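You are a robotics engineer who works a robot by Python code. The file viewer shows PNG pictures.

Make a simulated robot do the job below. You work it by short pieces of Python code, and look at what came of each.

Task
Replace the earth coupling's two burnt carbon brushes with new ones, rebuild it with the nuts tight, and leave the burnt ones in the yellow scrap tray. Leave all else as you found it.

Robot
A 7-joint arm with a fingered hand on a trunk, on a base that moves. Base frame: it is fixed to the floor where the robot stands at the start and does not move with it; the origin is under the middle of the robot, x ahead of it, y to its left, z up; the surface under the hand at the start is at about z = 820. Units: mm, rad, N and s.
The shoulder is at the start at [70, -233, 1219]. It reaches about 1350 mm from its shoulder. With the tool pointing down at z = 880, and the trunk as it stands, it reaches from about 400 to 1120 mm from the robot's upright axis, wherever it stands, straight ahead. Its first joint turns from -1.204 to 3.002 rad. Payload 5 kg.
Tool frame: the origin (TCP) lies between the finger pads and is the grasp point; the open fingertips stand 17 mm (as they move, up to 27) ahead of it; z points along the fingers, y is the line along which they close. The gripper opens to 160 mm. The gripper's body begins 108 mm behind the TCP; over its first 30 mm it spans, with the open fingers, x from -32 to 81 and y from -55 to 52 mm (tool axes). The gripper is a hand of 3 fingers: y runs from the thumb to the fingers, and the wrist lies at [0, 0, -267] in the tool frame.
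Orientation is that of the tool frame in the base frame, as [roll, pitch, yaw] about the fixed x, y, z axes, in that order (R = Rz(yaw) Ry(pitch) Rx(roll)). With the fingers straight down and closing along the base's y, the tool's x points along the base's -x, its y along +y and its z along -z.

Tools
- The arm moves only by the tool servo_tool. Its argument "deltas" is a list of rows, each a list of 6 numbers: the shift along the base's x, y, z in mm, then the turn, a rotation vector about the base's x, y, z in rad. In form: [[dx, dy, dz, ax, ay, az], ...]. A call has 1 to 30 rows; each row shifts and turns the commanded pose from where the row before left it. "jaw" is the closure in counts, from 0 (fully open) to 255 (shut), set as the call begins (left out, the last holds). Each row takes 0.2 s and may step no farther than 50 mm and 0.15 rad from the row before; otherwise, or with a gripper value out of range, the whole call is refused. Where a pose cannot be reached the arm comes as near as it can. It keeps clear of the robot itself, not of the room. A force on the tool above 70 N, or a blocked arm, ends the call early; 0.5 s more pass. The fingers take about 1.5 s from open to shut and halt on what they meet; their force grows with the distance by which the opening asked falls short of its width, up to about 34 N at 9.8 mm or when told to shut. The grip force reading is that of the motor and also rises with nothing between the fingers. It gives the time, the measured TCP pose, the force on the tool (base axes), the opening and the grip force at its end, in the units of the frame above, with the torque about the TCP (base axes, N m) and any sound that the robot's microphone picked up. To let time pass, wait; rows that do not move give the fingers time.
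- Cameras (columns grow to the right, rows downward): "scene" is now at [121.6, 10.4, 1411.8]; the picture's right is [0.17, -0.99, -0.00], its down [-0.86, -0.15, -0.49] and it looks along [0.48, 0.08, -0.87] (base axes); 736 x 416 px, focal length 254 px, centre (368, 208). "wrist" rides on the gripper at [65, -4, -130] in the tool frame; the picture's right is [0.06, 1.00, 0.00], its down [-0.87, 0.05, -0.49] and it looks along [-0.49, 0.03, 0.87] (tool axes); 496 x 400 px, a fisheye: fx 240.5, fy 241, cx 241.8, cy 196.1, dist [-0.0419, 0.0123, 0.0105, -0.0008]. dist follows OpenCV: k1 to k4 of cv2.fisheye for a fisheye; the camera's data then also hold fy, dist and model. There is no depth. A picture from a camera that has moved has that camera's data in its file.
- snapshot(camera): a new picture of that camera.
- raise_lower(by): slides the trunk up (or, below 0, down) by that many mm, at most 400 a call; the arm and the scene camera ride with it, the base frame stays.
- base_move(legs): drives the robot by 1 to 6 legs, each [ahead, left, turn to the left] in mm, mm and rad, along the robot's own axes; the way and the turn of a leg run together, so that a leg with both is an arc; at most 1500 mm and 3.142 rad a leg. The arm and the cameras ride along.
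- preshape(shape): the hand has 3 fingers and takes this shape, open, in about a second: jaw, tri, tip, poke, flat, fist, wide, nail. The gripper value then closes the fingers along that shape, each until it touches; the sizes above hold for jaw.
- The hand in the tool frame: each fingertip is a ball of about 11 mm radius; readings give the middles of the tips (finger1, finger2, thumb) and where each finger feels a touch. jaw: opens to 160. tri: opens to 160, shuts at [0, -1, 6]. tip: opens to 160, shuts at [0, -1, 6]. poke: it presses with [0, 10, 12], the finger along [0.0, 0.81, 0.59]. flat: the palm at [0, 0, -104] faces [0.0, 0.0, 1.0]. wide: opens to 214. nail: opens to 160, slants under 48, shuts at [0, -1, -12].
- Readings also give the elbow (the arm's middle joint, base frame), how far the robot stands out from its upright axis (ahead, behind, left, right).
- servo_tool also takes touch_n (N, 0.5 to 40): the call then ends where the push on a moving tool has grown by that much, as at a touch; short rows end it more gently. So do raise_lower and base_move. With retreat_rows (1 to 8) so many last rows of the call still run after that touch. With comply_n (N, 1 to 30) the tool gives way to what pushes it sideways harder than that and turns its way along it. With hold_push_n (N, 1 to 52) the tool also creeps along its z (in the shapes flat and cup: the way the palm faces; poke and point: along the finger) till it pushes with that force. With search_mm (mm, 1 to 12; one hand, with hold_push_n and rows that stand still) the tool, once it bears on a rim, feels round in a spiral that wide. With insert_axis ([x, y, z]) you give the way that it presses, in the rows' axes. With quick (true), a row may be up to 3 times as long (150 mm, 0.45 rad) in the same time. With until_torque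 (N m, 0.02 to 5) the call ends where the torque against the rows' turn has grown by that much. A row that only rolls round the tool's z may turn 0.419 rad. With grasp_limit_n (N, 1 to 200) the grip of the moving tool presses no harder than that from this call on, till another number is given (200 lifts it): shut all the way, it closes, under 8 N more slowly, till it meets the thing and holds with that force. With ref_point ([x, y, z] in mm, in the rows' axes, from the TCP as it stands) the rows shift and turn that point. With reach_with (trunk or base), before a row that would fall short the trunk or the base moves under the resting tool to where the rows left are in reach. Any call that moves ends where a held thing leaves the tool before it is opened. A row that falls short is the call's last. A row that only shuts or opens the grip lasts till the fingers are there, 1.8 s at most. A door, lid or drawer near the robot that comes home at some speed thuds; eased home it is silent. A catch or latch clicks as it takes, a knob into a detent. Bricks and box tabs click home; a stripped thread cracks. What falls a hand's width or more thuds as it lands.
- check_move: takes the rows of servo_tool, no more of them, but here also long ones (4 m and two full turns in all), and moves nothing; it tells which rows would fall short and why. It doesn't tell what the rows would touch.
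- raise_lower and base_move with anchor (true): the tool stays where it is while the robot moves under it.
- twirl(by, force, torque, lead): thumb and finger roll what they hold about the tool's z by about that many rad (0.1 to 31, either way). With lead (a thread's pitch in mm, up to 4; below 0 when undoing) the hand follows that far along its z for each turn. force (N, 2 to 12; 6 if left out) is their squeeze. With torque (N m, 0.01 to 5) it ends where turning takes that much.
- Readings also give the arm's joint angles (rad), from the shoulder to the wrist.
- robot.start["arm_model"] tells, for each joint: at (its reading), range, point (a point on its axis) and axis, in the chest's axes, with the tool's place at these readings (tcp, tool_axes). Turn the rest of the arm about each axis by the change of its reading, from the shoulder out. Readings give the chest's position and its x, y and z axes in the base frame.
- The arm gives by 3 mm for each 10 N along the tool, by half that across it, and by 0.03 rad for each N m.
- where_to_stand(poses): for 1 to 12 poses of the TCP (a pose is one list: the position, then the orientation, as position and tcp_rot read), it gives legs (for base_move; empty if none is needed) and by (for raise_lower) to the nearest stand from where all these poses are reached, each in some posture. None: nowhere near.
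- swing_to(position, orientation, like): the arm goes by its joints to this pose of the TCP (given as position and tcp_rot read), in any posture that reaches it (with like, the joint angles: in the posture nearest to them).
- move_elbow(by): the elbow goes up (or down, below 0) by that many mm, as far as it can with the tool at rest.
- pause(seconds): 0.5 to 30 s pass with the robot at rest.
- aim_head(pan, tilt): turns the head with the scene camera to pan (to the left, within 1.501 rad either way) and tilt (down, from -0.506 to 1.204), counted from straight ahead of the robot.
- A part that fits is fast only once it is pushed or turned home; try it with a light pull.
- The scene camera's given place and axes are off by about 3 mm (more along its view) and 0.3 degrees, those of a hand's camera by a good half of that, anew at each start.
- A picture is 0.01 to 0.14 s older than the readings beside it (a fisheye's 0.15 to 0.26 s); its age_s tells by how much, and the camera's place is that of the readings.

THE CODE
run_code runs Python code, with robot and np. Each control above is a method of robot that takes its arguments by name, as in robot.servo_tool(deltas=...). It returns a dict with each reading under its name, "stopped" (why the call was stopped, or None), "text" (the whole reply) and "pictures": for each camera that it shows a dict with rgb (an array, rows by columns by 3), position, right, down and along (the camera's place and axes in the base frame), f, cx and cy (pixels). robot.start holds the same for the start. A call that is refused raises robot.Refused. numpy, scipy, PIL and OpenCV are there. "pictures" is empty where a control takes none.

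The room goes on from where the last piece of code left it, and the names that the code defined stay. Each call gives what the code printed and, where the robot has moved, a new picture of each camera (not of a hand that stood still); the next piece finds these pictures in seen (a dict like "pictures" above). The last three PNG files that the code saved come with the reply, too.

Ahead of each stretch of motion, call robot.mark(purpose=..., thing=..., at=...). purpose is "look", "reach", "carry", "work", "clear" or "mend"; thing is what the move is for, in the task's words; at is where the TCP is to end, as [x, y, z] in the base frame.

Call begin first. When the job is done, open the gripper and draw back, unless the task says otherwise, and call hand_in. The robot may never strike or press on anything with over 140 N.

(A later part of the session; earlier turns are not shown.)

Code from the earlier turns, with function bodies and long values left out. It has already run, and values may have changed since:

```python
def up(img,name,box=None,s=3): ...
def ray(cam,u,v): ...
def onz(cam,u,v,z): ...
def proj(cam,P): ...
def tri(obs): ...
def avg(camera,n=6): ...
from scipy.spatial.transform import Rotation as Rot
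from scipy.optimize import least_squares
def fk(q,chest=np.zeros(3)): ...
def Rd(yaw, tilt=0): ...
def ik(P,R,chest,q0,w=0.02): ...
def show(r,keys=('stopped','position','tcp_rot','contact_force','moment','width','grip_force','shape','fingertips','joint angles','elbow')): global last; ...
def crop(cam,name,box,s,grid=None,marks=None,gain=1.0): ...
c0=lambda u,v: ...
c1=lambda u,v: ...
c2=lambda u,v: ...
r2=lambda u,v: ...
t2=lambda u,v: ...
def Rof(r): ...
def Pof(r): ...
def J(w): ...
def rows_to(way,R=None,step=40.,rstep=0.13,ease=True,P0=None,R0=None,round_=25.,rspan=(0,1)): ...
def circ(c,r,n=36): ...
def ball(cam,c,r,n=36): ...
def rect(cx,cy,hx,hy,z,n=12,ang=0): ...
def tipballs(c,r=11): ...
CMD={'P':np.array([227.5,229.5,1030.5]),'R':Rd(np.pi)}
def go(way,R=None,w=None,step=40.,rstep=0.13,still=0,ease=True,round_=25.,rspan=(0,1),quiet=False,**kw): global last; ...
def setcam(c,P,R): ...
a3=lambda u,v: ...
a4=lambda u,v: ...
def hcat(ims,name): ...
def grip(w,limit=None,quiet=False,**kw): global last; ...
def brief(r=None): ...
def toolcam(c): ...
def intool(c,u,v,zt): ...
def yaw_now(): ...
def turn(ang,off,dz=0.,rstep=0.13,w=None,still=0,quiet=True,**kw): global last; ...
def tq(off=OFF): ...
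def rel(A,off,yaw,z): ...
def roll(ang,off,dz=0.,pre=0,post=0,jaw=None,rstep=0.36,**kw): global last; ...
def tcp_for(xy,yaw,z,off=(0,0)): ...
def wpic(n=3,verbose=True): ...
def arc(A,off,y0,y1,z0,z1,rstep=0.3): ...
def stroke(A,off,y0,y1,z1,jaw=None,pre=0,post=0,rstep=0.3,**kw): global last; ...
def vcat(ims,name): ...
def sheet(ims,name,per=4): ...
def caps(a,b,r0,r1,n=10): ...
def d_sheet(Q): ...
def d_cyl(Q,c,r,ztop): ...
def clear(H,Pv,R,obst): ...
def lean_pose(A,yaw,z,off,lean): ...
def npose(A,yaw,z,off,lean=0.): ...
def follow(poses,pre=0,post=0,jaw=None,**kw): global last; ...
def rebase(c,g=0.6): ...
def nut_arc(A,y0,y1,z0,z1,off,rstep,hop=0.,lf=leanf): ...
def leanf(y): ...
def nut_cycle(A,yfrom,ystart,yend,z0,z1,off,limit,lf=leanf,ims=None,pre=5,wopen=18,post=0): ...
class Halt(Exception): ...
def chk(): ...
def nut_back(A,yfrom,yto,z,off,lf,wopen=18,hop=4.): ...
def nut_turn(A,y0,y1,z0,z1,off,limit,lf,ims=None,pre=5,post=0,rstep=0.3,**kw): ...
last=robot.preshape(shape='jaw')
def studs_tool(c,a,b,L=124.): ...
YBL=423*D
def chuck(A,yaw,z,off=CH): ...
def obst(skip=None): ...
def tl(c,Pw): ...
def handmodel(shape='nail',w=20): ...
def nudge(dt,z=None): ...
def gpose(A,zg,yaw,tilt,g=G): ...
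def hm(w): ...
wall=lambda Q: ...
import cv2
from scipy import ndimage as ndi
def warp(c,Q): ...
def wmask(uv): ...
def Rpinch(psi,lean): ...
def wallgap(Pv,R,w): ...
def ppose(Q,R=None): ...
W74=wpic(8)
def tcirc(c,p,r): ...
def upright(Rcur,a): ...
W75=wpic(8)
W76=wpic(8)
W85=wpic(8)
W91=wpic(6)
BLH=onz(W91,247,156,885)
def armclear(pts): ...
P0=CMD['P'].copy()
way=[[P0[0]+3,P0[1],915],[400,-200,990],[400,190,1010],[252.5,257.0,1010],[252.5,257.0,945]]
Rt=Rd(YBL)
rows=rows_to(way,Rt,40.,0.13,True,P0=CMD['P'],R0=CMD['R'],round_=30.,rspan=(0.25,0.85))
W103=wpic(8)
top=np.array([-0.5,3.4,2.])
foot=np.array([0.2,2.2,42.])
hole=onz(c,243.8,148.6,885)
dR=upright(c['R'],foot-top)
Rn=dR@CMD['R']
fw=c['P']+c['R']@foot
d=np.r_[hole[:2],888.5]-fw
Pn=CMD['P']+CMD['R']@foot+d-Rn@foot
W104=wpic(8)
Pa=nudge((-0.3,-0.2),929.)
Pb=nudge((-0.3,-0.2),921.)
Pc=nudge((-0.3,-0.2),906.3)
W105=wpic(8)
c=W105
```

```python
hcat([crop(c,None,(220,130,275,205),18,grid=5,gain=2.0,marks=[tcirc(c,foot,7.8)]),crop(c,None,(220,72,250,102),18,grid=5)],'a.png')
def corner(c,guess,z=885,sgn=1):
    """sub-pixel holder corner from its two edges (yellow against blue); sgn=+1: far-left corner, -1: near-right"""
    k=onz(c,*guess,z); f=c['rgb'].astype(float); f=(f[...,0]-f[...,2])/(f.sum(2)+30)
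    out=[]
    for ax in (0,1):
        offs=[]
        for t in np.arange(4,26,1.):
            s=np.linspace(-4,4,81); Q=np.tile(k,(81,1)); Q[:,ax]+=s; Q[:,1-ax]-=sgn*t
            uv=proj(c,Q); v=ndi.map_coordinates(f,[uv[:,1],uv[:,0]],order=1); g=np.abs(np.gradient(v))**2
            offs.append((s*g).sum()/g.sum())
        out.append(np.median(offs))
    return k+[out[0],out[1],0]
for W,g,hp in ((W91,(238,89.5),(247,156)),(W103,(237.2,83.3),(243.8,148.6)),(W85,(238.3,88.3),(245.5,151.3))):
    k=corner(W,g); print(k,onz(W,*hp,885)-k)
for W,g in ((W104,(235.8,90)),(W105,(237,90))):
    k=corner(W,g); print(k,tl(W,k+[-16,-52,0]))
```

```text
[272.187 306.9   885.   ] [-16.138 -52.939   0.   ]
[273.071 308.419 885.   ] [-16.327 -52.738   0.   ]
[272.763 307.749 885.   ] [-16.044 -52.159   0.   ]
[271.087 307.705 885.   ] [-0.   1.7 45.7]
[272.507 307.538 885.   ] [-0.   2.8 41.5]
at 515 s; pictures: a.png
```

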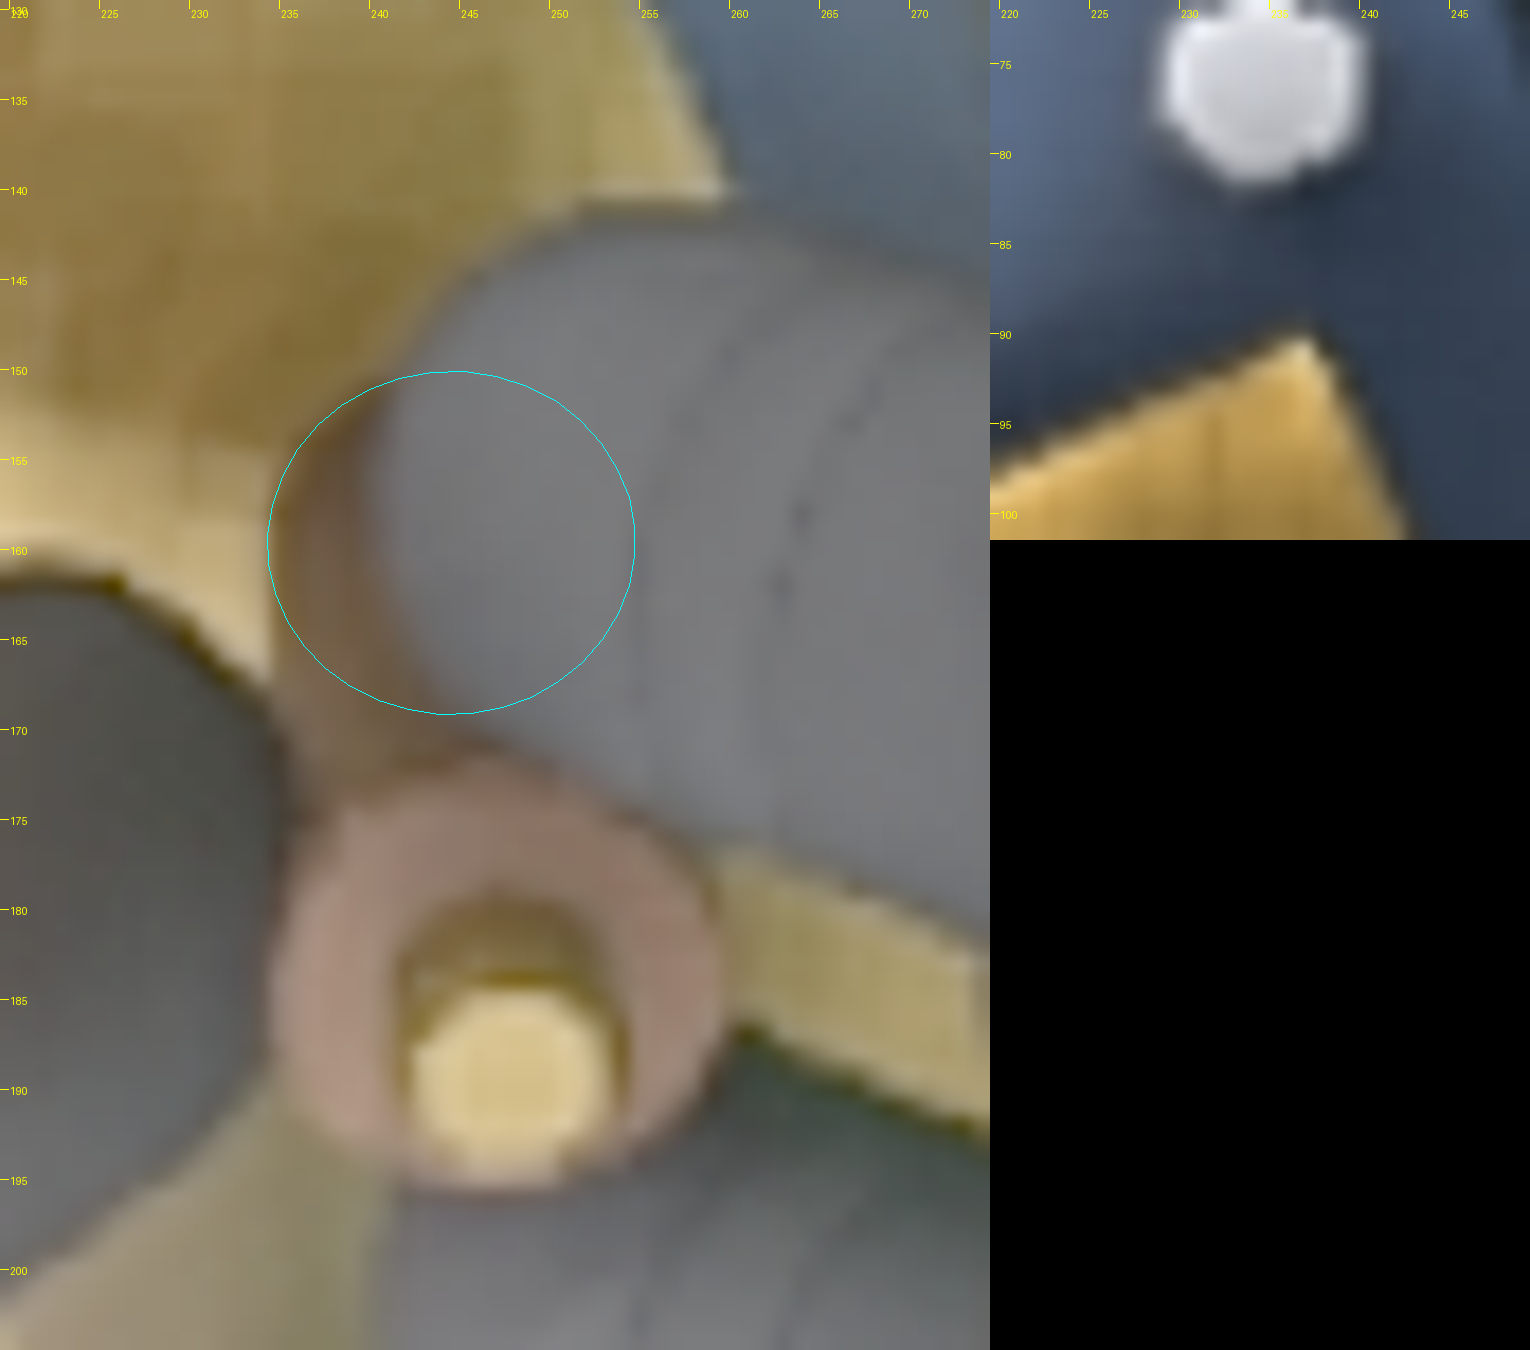

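```python
CMD['P']=np.array([Pb[0],Pb[1],925.5])
Pa=nudge((-0.7,0.6),925.3); Pb=nudge((-0.7,0.6),920.5); Pc=nudge((-0.7,0.6),906.3)
go([Pa,Pb],step=1.2,round_=0.3,ease=False,touch_n=2.0,quiet=True); brief()
if not last['stopped']:
    go([Pc],step=4,touch_n=2.5,quiet=True); brief()
W106=wpic(8); c=W106
crop(W106,'b.png',(150,100,320,260),8,grid=10,gain=1.5)
```

```text
t 516.4 P [252.9, 260.1, 927.9] rot [3.112, 0.011, 1.101] F [0.5, 0.3, 1.0] M [-0.01, 0.01, 0.02] w 1.5 g 4.9 ['touch: [[7.1, 6.0, 7.1], [-8.4, 7.2, 6.2], [0.0, -2.0, 4.0]]', "stopped in row 3: the force on the tool changed by as much as was asked; the commanded pose now lies on the row's line, as far along as the tool got"]
TCP meas [253.5 260.1 927.6] cmd [252.9 260.1 927.9]
at 516 s; pictures: scene, wrist, b.png
```

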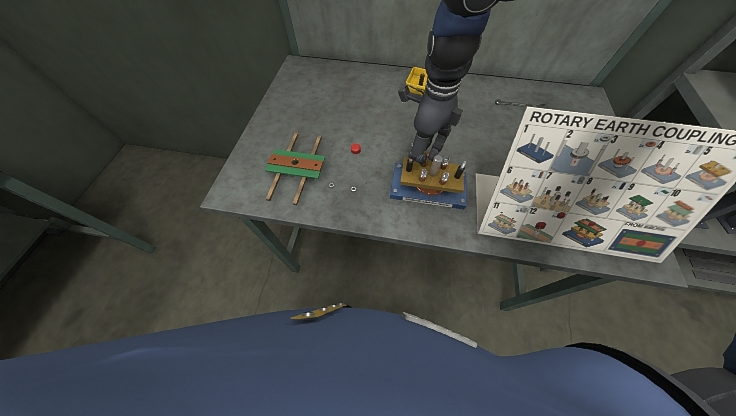

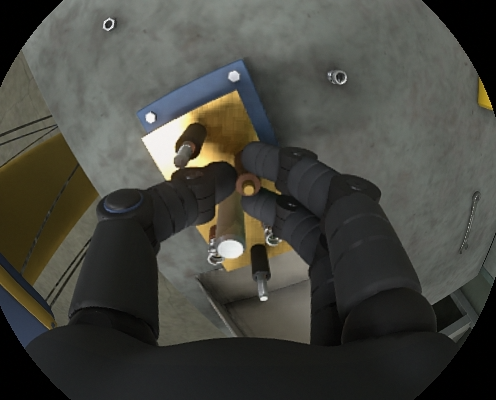

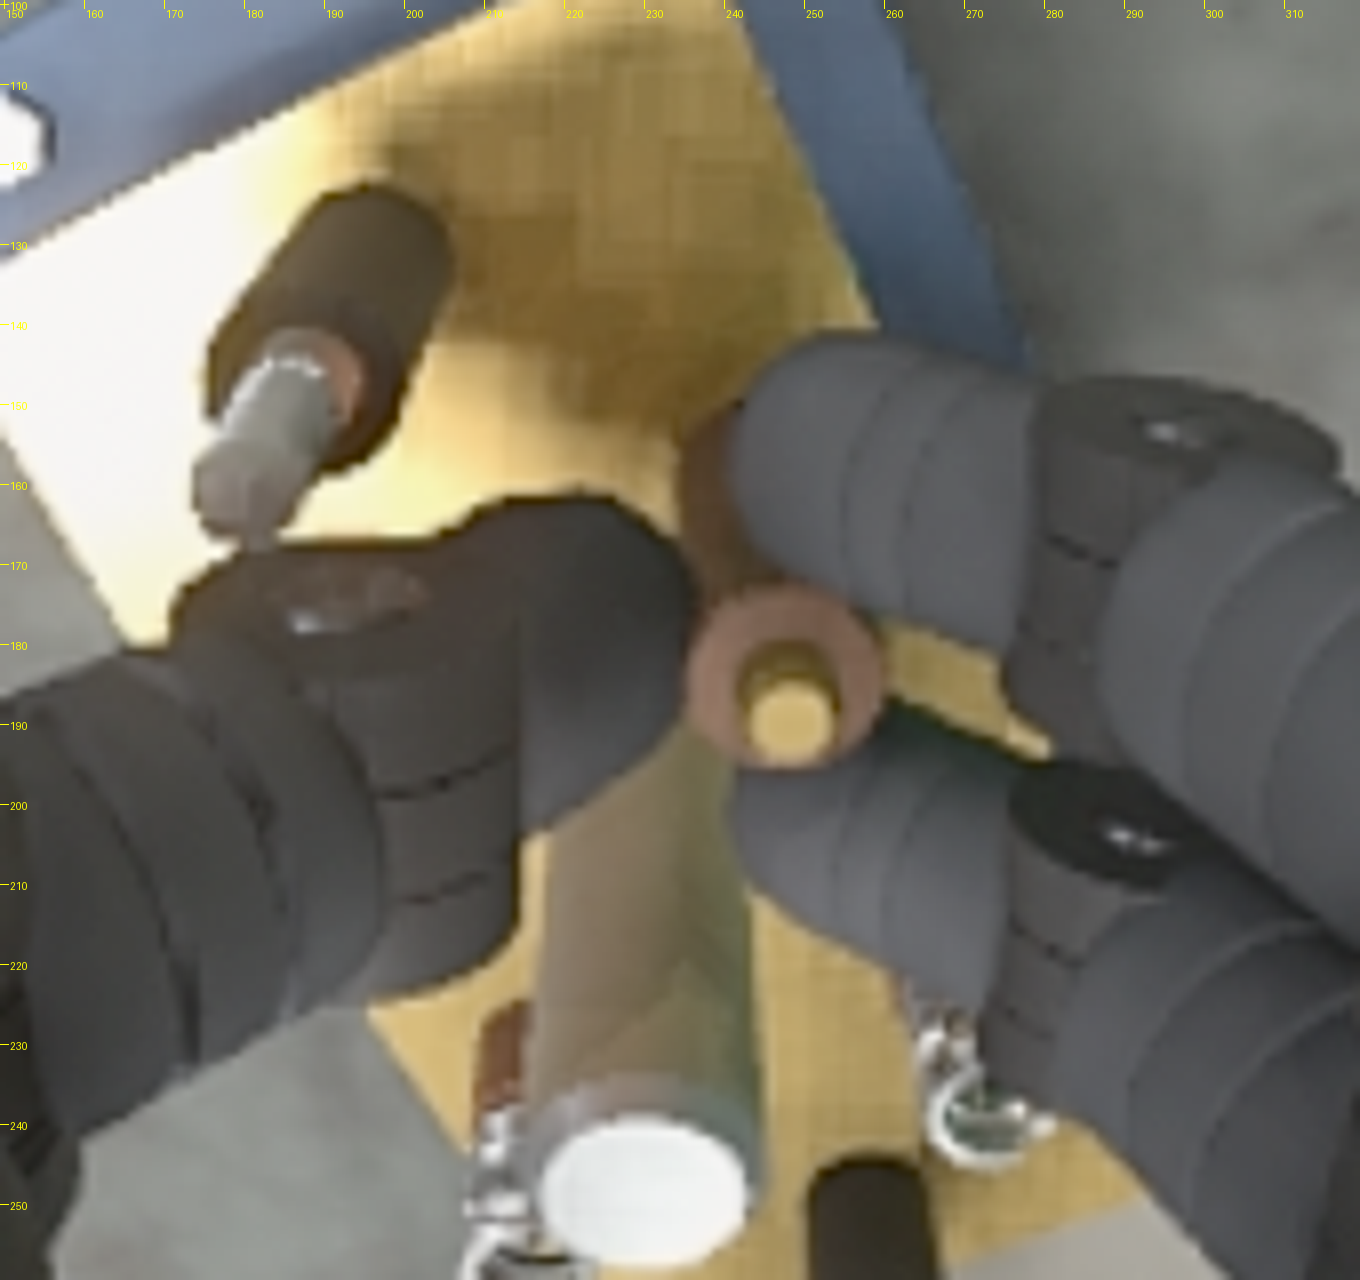

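```python
W106=wpic(16); c=W106
k=corner(c,(236.3,90)); print(k,tl(c,k+[-16.2,-52.7,0]))
hcat([crop(W,None,(226,142,264,200),16,grid=5,gain=2.0,marks=[tcirc(W,foot,7.8)]) for W in (W104,W105,W106)],'a.png')
S11=avg('scene',16); crop(S11,'b.png',(410,145,440,175),36,grid=5,gain=1.6)
hcat([crop(W,None,(226,142,264,200),16,grid=5,gain=2.0,marks=[tcirc(W,np.array([0,1.45,42.]),7.8)]) for W in (W74,W75,W76)],'c.png')
```

```text
TCP meas [253.5 260.1 927.6] cmd [252.9 260.1 927.9]
[272.684 308.766 885.   ] [-0.4  2.1 42.7]
at 516 s; pictures: a.png, b.png, c.png
```

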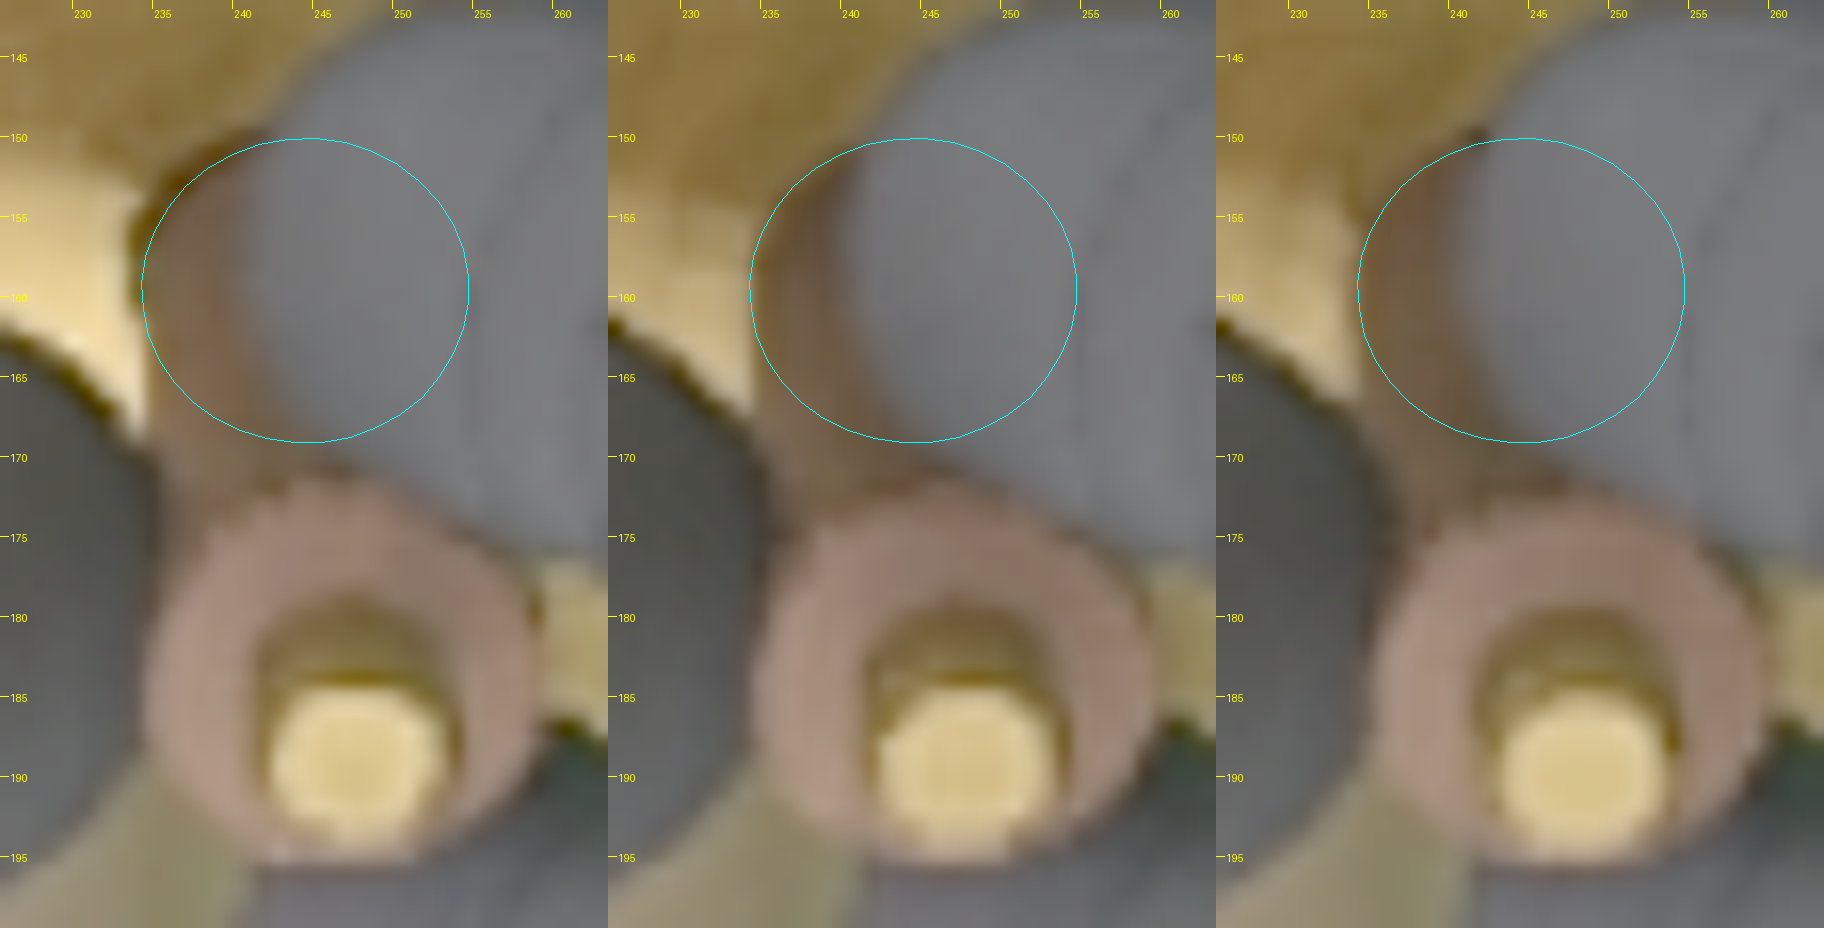

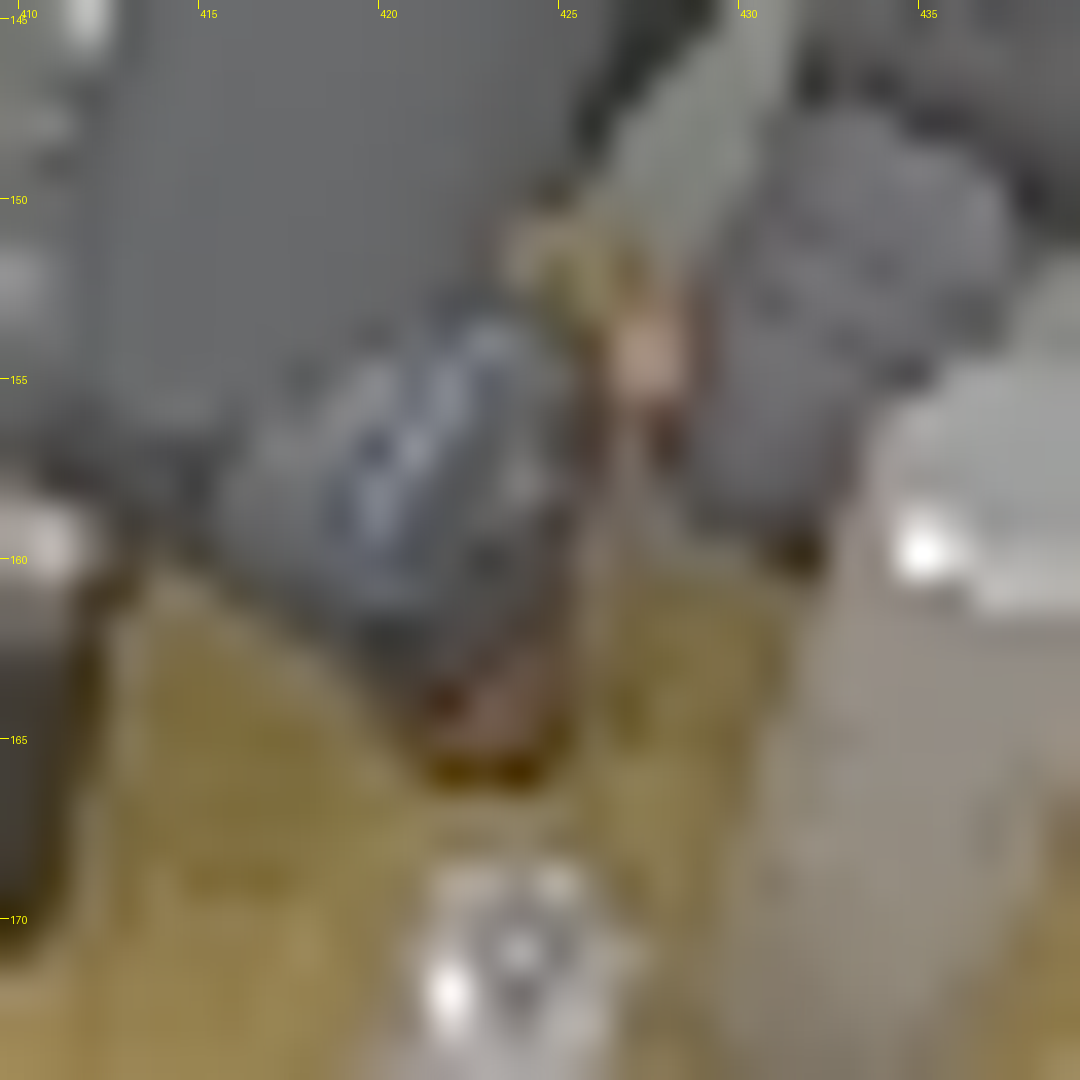

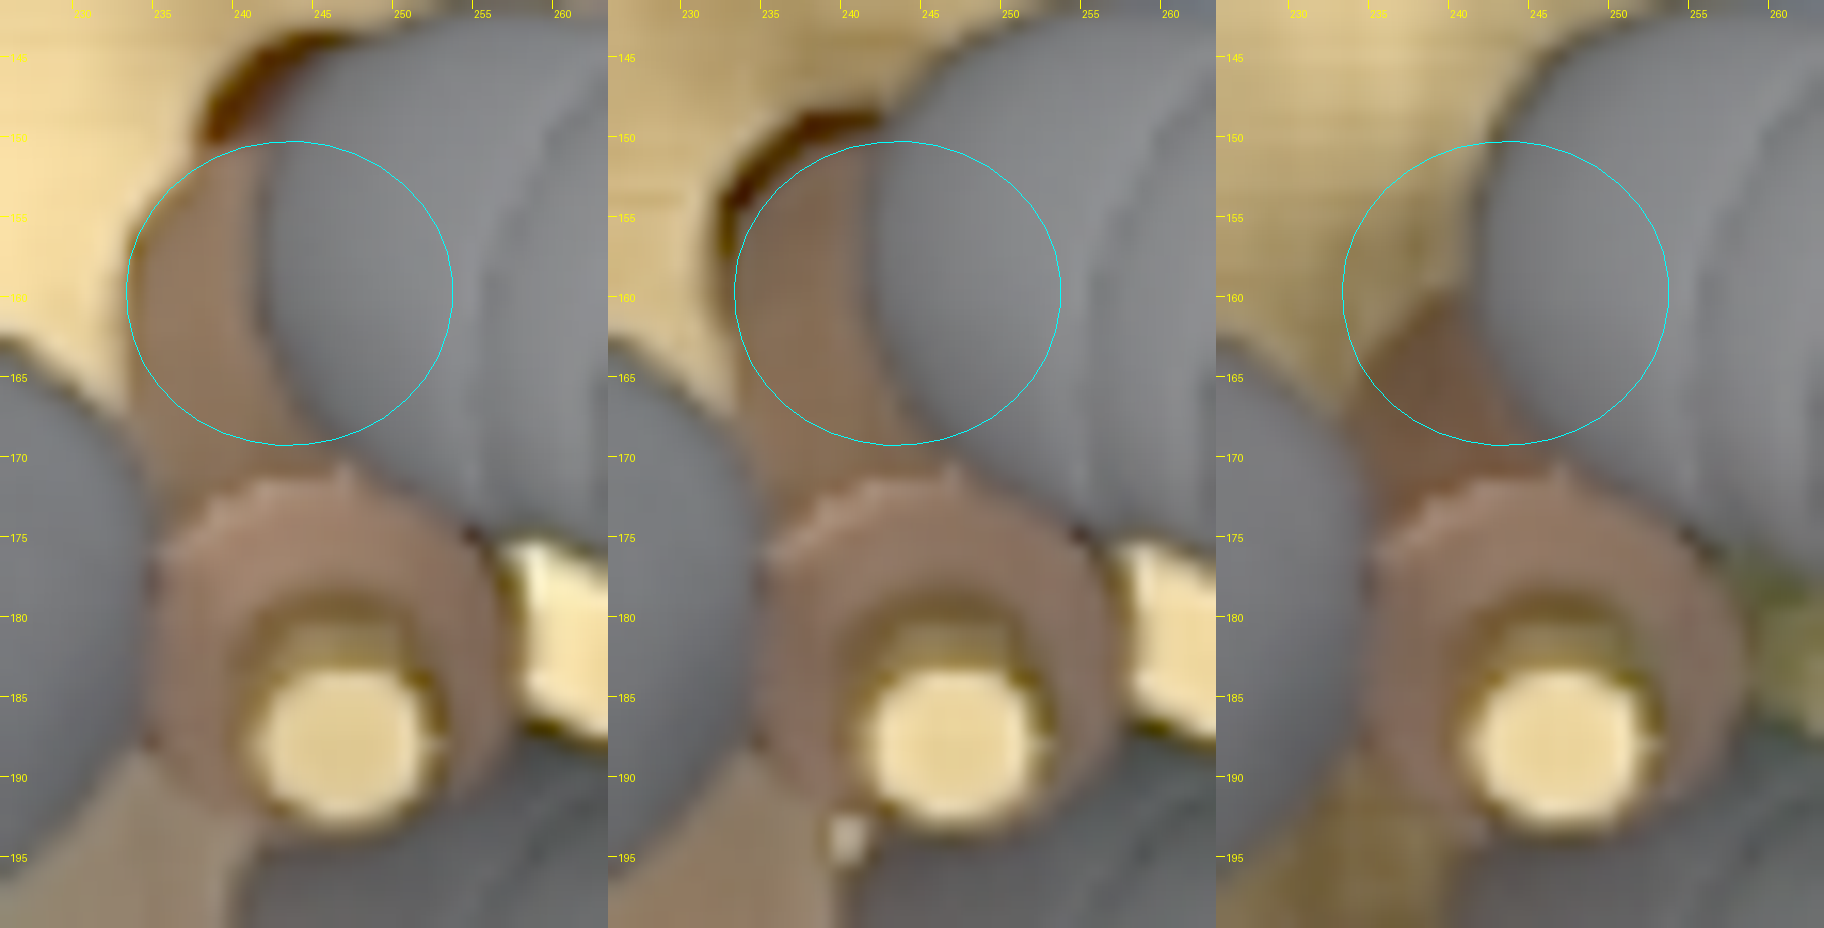

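```python
robot.mark(purpose='mend',thing='second new brush at the hole',at=[252.5,259.,906.5])
CMD['P']=np.array([Pb[0],Pb[1],925.0])
go([nudge((0,0),927.3),nudge((-1.1,0.2),927.5)],step=2.5,round_=0.3,ease=False,quiet=True); brief()
W107=wpic(16); c=W107
k=corner(c,(236.3,89)); hh=k+[-16.2,-52.7,0]; print(k,tl(c,hh))
foot=np.array([0.5,1.8,42.]); print('foot-hole',tl(c,np.r_[(c['P']+c['R']@foot)[:2],885])-tl(c,hh))
crop(c,'a.png',(226,142,264,200),22,grid=5,gain=2.0,marks=[tcirc(c,foot,7.8),circ(hh,8.1)])
```

```text
t 517.2 P [251.1, 258.2, 930.3] rot [3.112, 0.011, 1.101] F [-0.1, 0.5, -0.4] M [-0.03, 0.01, -0.01] w 2.1 g 3.9 ['touch: [[7.5, 6.9, 7.0], [-9.2, 6.6, 6.3], [-0.1, -3.4, 4.8]]']
TCP meas [251.4 257.2 929.9] cmd [251.7 258.7 927.5]
[271.66  307.415 885.   ] [ 1.4  2.3 45. ]
foot-hole [-0.9 -0.6  0. ]
at 517 s; pictures: scene, wrist, a.png
```

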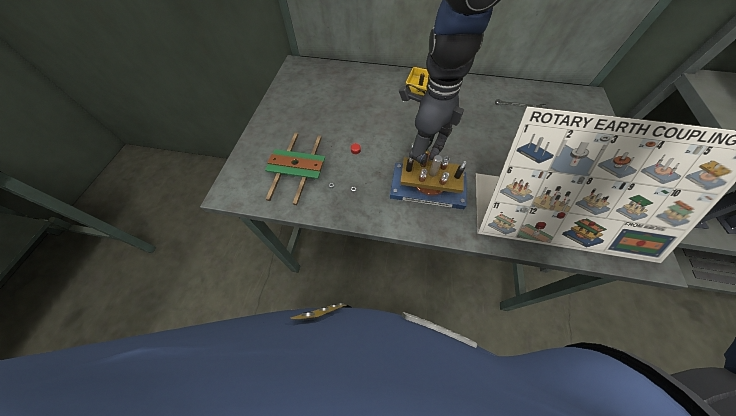

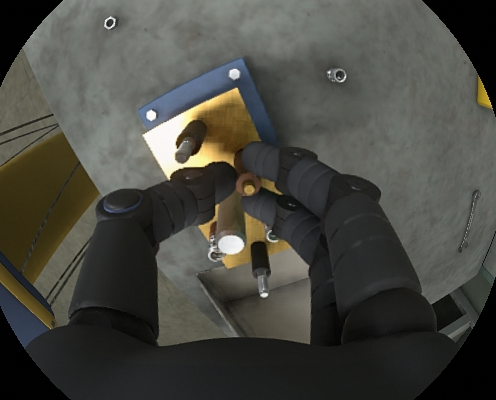

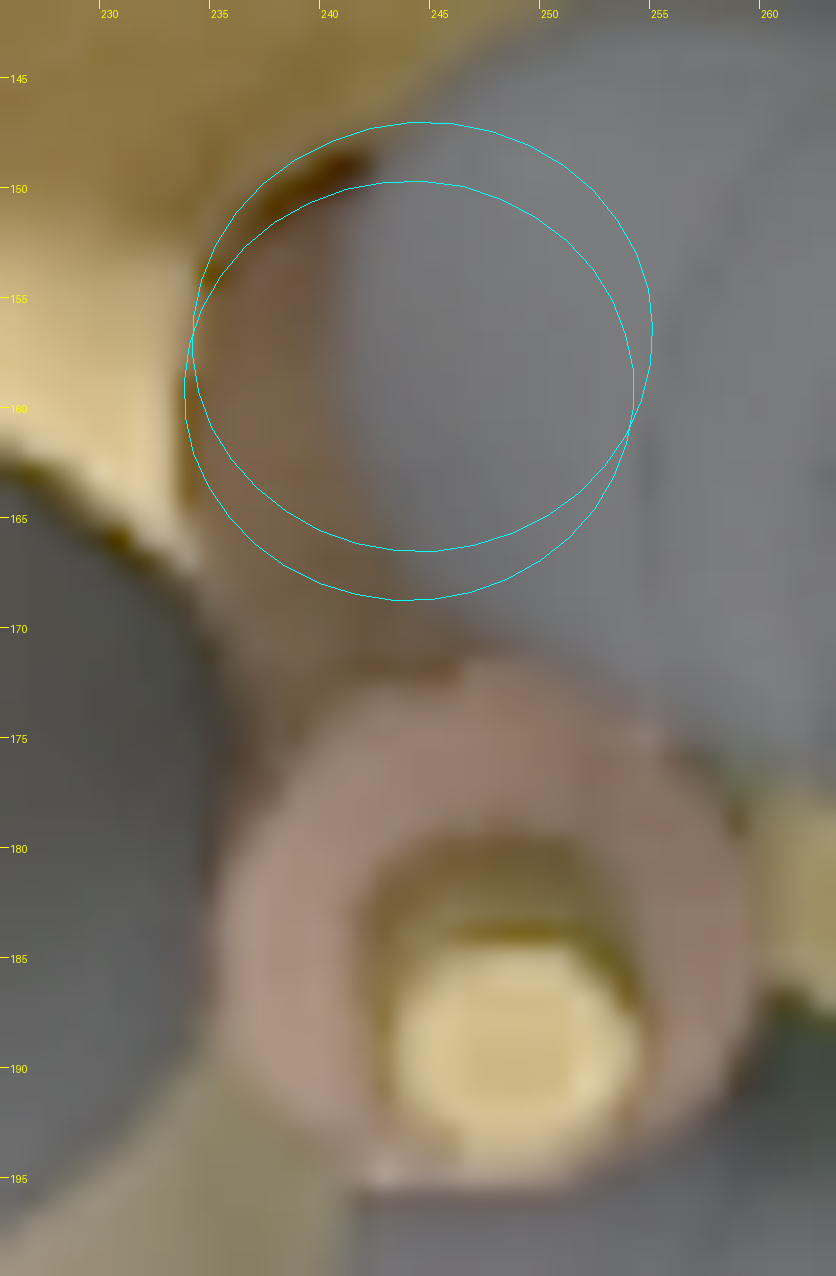

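```python
go([nudge((0.2,0.8),925.9)],step=2,ease=False,quiet=True); brief()
W108=wpic(16); c=W108
k=corner(c,(236.3,89)); hh=k+[-16.2,-52.7,0]; print(k,tl(c,hh))
print('foot-hole',tl(c,np.r_[(c['P']+c['R']@foot)[:2],885])-tl(c,hh))
crop(c,'a.png',(226,142,264,200),22,grid=5,gain=2.0,marks=[tcirc(c,foot,7.8),circ(hh,8.1)])
```

```text
t 517.6 P [252.9, 258.0, 928.9] rot [3.114, 0.013, 1.101] F [-0.1, 0.6, -0.5] M [-0.03, 0.01, -0.01] w 2.1 g 4.2 ['touch: [[7.5, 6.0, 6.7], [-7.7, 6.5, 6.3], [-0.1, -3.4, 5.2]]']
TCP meas [252.9 258.1 928.5] cmd [252.5 258.5 925.9]
[273.061 308.408 885.   ] [ 1.5  2.2 43.6]
foot-hole [-1.  -0.4  0. ]
at 518 s; pictures: scene, wrist, a.png
```

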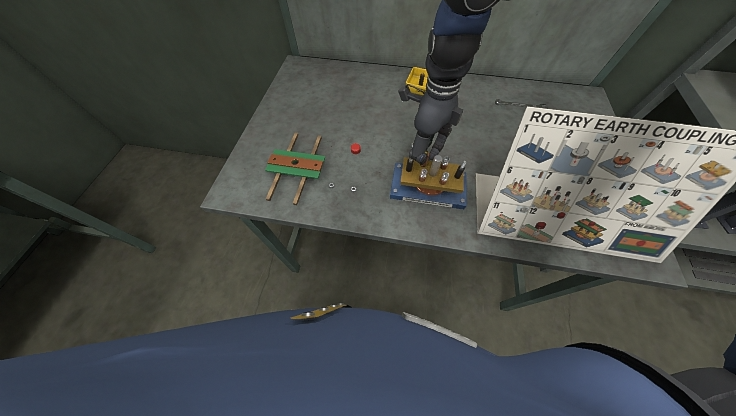

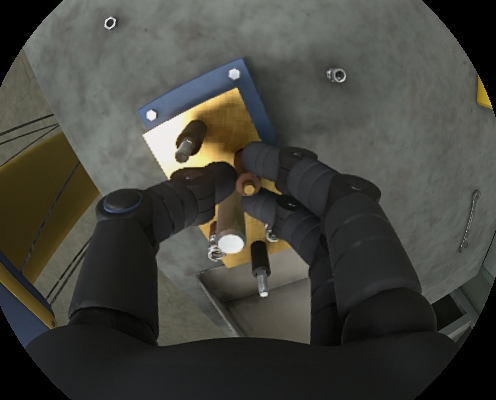

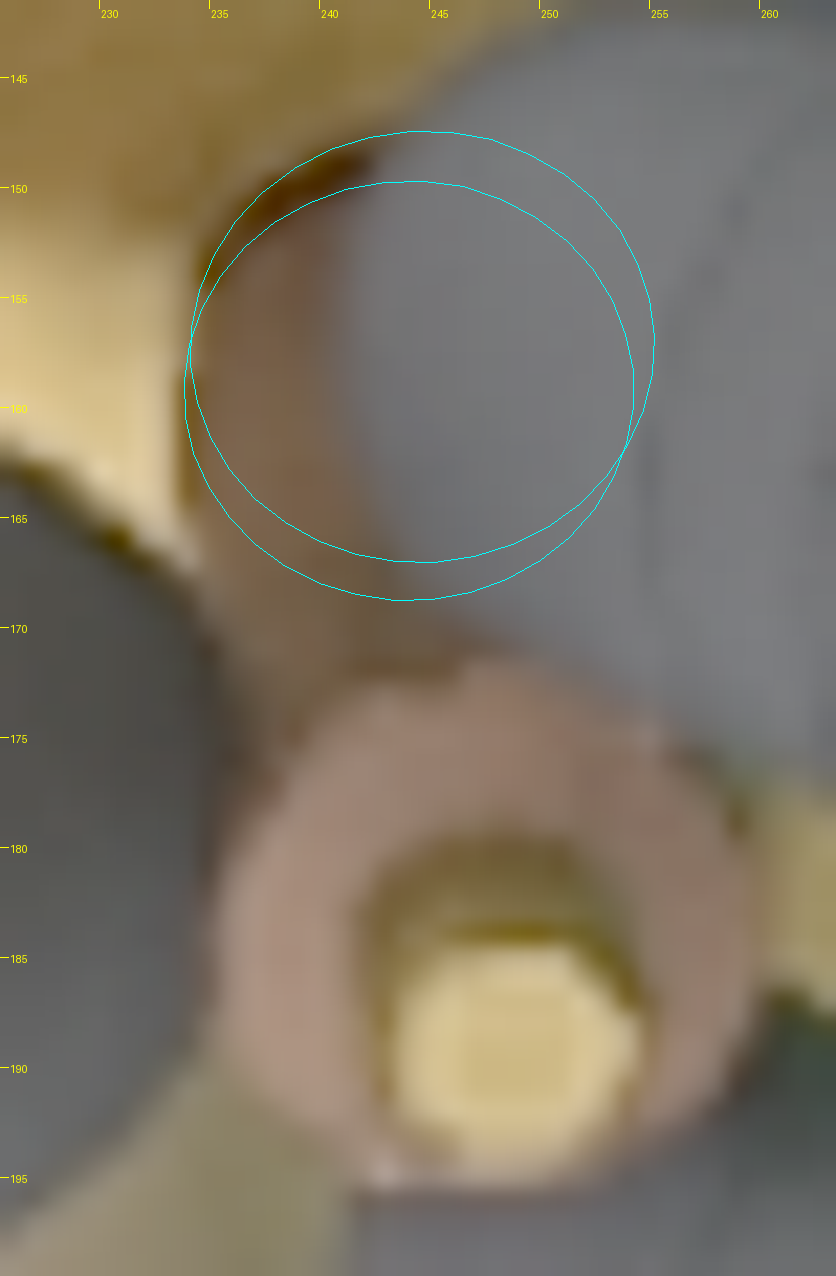

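```python
def relpose(a,b,feats,rot=False):
    """true shift of camera b against camera a, from fixed features (u,v,z,halfwin) of picture a"""
    A=cv2.cvtColor(a['rgb'],cv2.COLOR_RGB2GRAY).astype(np.float32); B=cv2.cvtColor(b['rgb'],cv2.COLOR_RGB2GRAY).astype(np.float32)
    X=[];U=[]
    for u,v,z,h in feats:
        x=onz(a,u,v,z); g=proj(b,x); u0,v0=int(round(u)),int(round(v))
        T=cv2.resize(A[v0-h:v0+h+1,u0-h:u0+h+1],None,fx=8,fy=8,interpolation=cv2.INTER_CUBIC); gu,gv=int(round(g[0])),int(round(g[1])); m=4
        S=cv2.resize(B[gv-h-m:gv+h+m+1,gu-h-m:gu+h+m+1],None,fx=8,fy=8,interpolation=cv2.INTER_CUBIC)
        r=cv2.matchTemplate(S,T,cv2.TM_CCOEFF_NORMED); j,i=np.unravel_index(r.argmax(),r.shape)
        X.append(onz(a,u0,v0,z)); U.append([gu-m+i/8,gv-m+j/8])
    X=np.array(X);U=np.array(U)
    def cam(p):
        c=dict(a); Rr=Rot.from_rotvec(p[3:] if rot else [0,0,0]).as_matrix()
        for k in('right','down','along'): c[k]=Rr@np.array(a[k])
        c['position']=a['P']+p[:3]+Rr@(np.array(a['position'])-a['P']); return c
    s=least_squares(lambda p:(proj(cam(p),X)-U).ravel(),np.zeros(6 if rot else 3),loss='soft_l1',f_scale=0.2)
    return s.x,np.abs(s.fun).mean()
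c=W106
crop(c,'a.png',(90,0,360,320),5,grid=10)
F106=[(234,76,835,8),(150,118,835,8),(236,91,885,7),(109,24,826,9),(338,77,835,10),(231,248,946.5,13),(180,161,944,7),(194,126,885,9),(263,297,944,6),(143,138,885,7)]
for n in ('W103','W104','W105','W107','W108'):
    p,e=relpose(W106,globals()[n],F106); p2,e2=relpose(W106,globals()[n],F106,True)
    fo=np.array([0.5,1.8,42]); df=p2[:3]+Rot.from_rotvec(p2[3:]).as_matrix()@(c['R']@fo)-c['R']@fo
    print(n,(c['R'].T@p).round(2),round(e,2),'| foot shift',(c['R'].T@df).round(2),p2[3:].round(4),round(e2,2))
```

```text
W103 [ -3.16   0.68 -20.2 ] 1.27 | foot shift [ -3.92   1.19 -18.41] [0.026 0.023 0.   ] 0.18
W104 [ 0.32  0.39 -4.66] 0.13 | foot shift [ 0.27  0.38 -4.62] [ 0.001  0.    -0.001] 0.13
W105 [ 0.3  -0.86 -0.23] 0.1 | foot shift [ 0.27 -0.87 -0.19] [ 0.001  0.001 -0.001] 0.08
W107 [-2.02 -0.15 -2.16] 0.1 | foot shift [-2.03 -0.16 -2.15] [ 0.  0. -0.] 0.09
W108 [-1.95 -0.02 -2.71] 0.09 | foot shift [-1.95 -0.01 -2.71] [0. 0. 0.] 0.09
at 518 s; pictures: a.png
```

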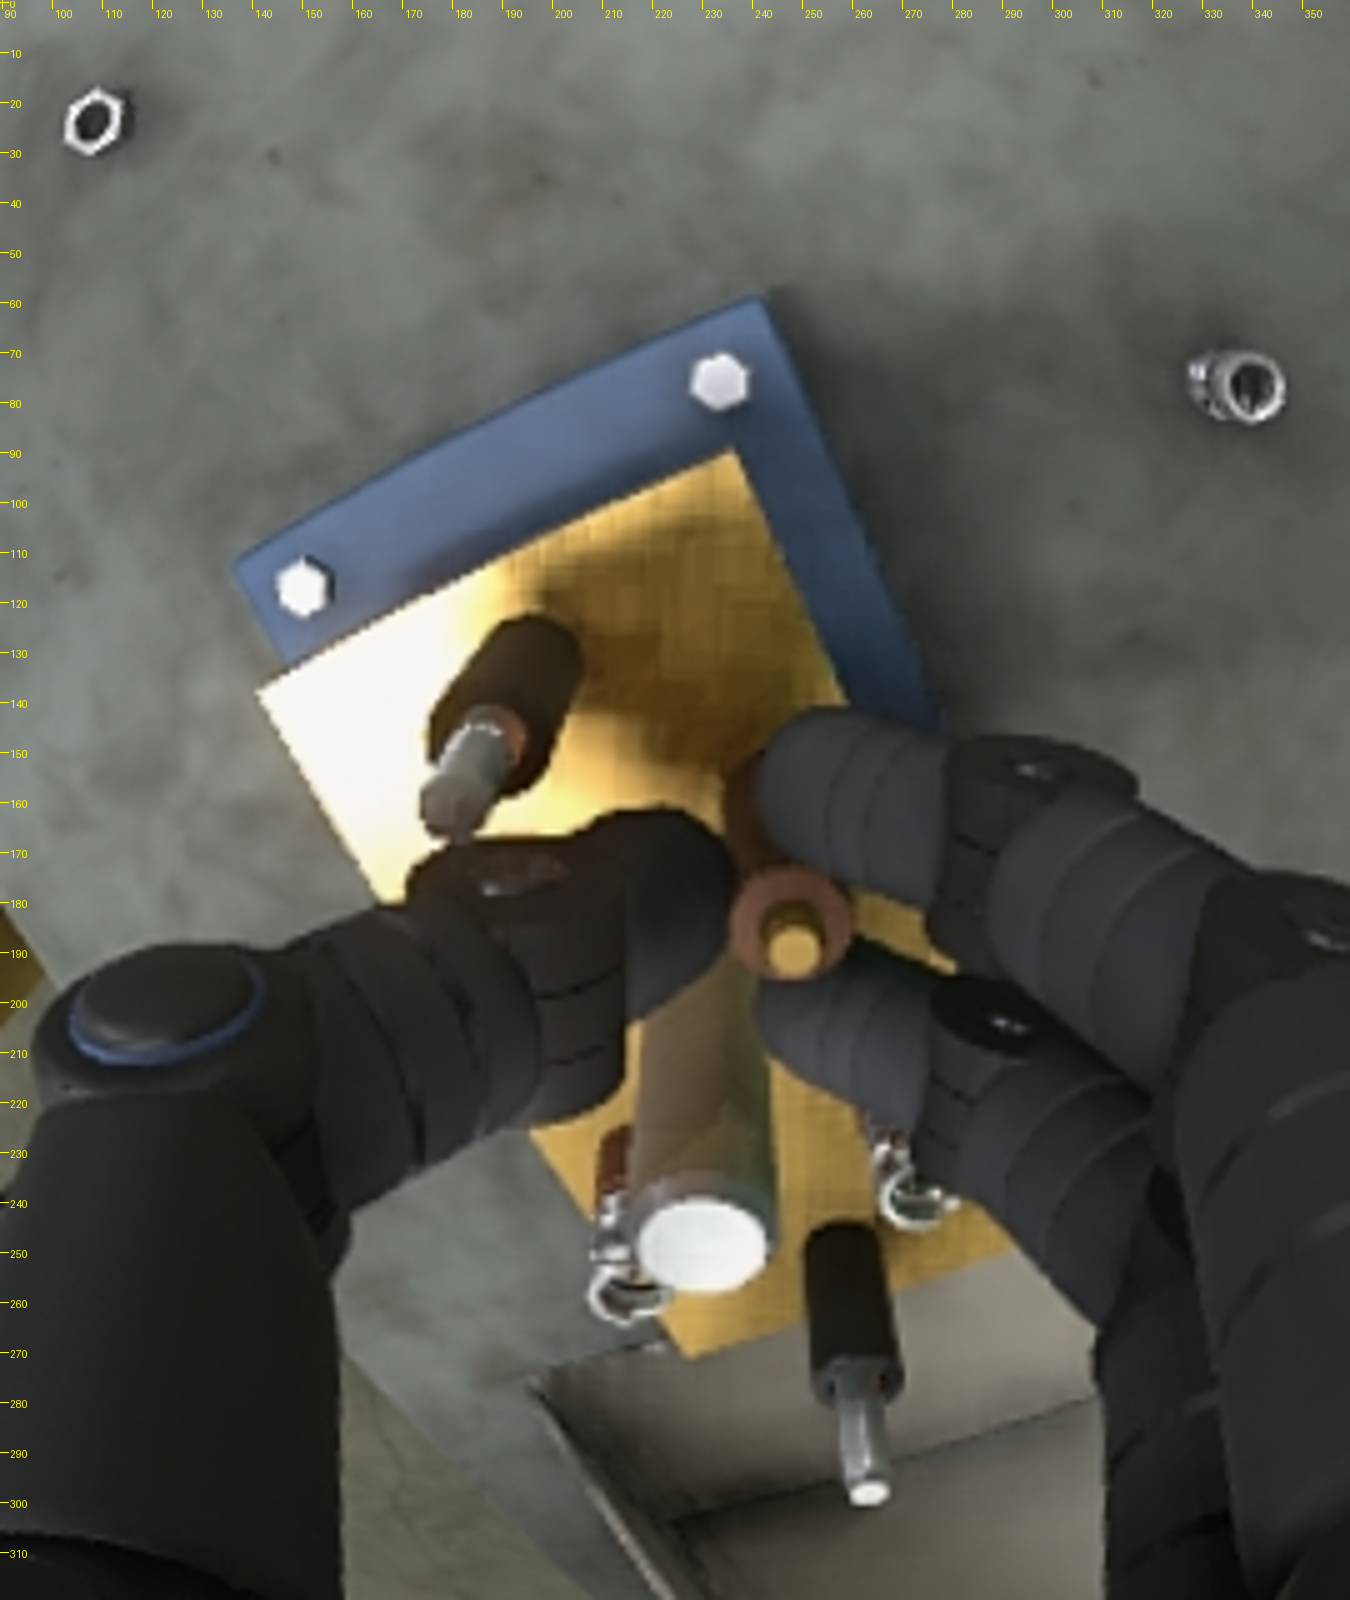

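```python
def where(n=10):
    c=wpic(n,False); p2,e2=relpose(W106,c,F106,True)
    fo=np.array([0.5,1.8,42]); df=p2[:3]+Rot.from_rotvec(p2[3:]).as_matrix()@(W106['R']@fo)-W106['R']@fo
    f=fo+W106['R'].T@df; print('foot',f.round(2),'need',(np.array([-0.55,2.3])-f[:2]).round(2),round(e2,2)); return c,f
go([nudge((0.6,0.3),924.2)],step=2,ease=False,quiet=True); brief()
W109,f=where()
```

```text
t 518.0 P [253.2, 258.3, 926.5] rot [3.114, 0.013, 1.101] F [-0.5, -0.8, -0.9] M [-0.04, 0.0, 0.02] w 2.1 g 4.2 ['touch: [[7.4, 6.1, 6.9], [-8.4, 7.4, 5.4], [-0.1, -2.0, 4.4]]']
foot [-0.6   1.94 40.61] need [0.05 0.36] 0.12
at 518 s; pictures: scene, wrist
```

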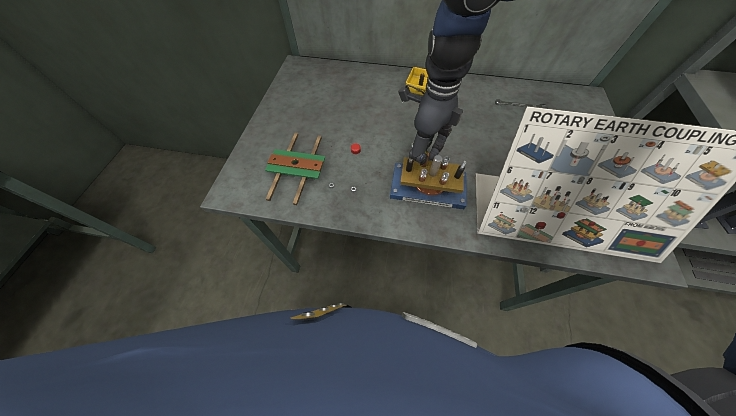

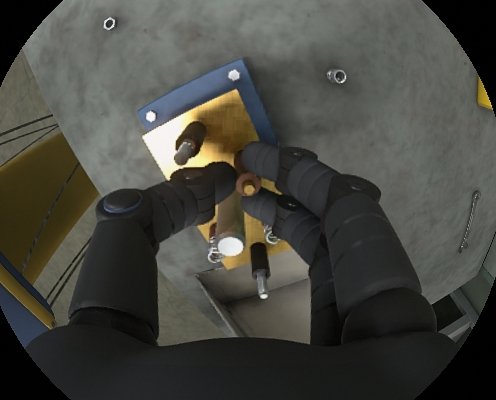

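```python
robot.mark(purpose='work',thing='second new brush into its hole',at=[253.,259.,906.5])
Pa=nudge((-0.1,0.5),923.2); Pb=nudge((-0.1,0.5),918.5); Pc=nudge((-0.1,0.5),905.3)
go([Pa,Pb],step=1.2,round_=0.3,ease=False,touch_n=2.0,quiet=True); brief()
if not last['stopped']:
    go([Pc],step=4,touch_n=2.5,quiet=True); brief()
else: W110,f=where()
W110=wpic(8); c=W110
crop(W110,'b.png',(150,100,320,260),8,grid=10,gain=1.5)
```

```text
t 519.4 P [253.2, 258.7, 920.3] rot [3.112, 0.011, 1.101] F [-0.7, -0.6, -0.9] M [-0.01, -0.01, 0.01] w 2.0 g 3.9 ['touch: [[7.0, 6.1, 5.7], [-7.7, 7.1, 6.1], [-0.4, -3.8, 4.9]]']
t 520.8 P [253.3, 258.6, 906.0] rot [3.112, 0.013, 1.101] F [0.0, 0.3, -0.1] M [-0.02, 0.01, 0.01] w 2.0 g 4.2 ['touch: [[7.7, 6.4, 5.8], [-7.4, 6.5, 6.6], [0.0, -3.0, 4.3]]']
TCP meas [253.3 258.6 906.6] cmd [253.5 258.6 905.3]
at 521 s; pictures: scene, wrist, b.png
```

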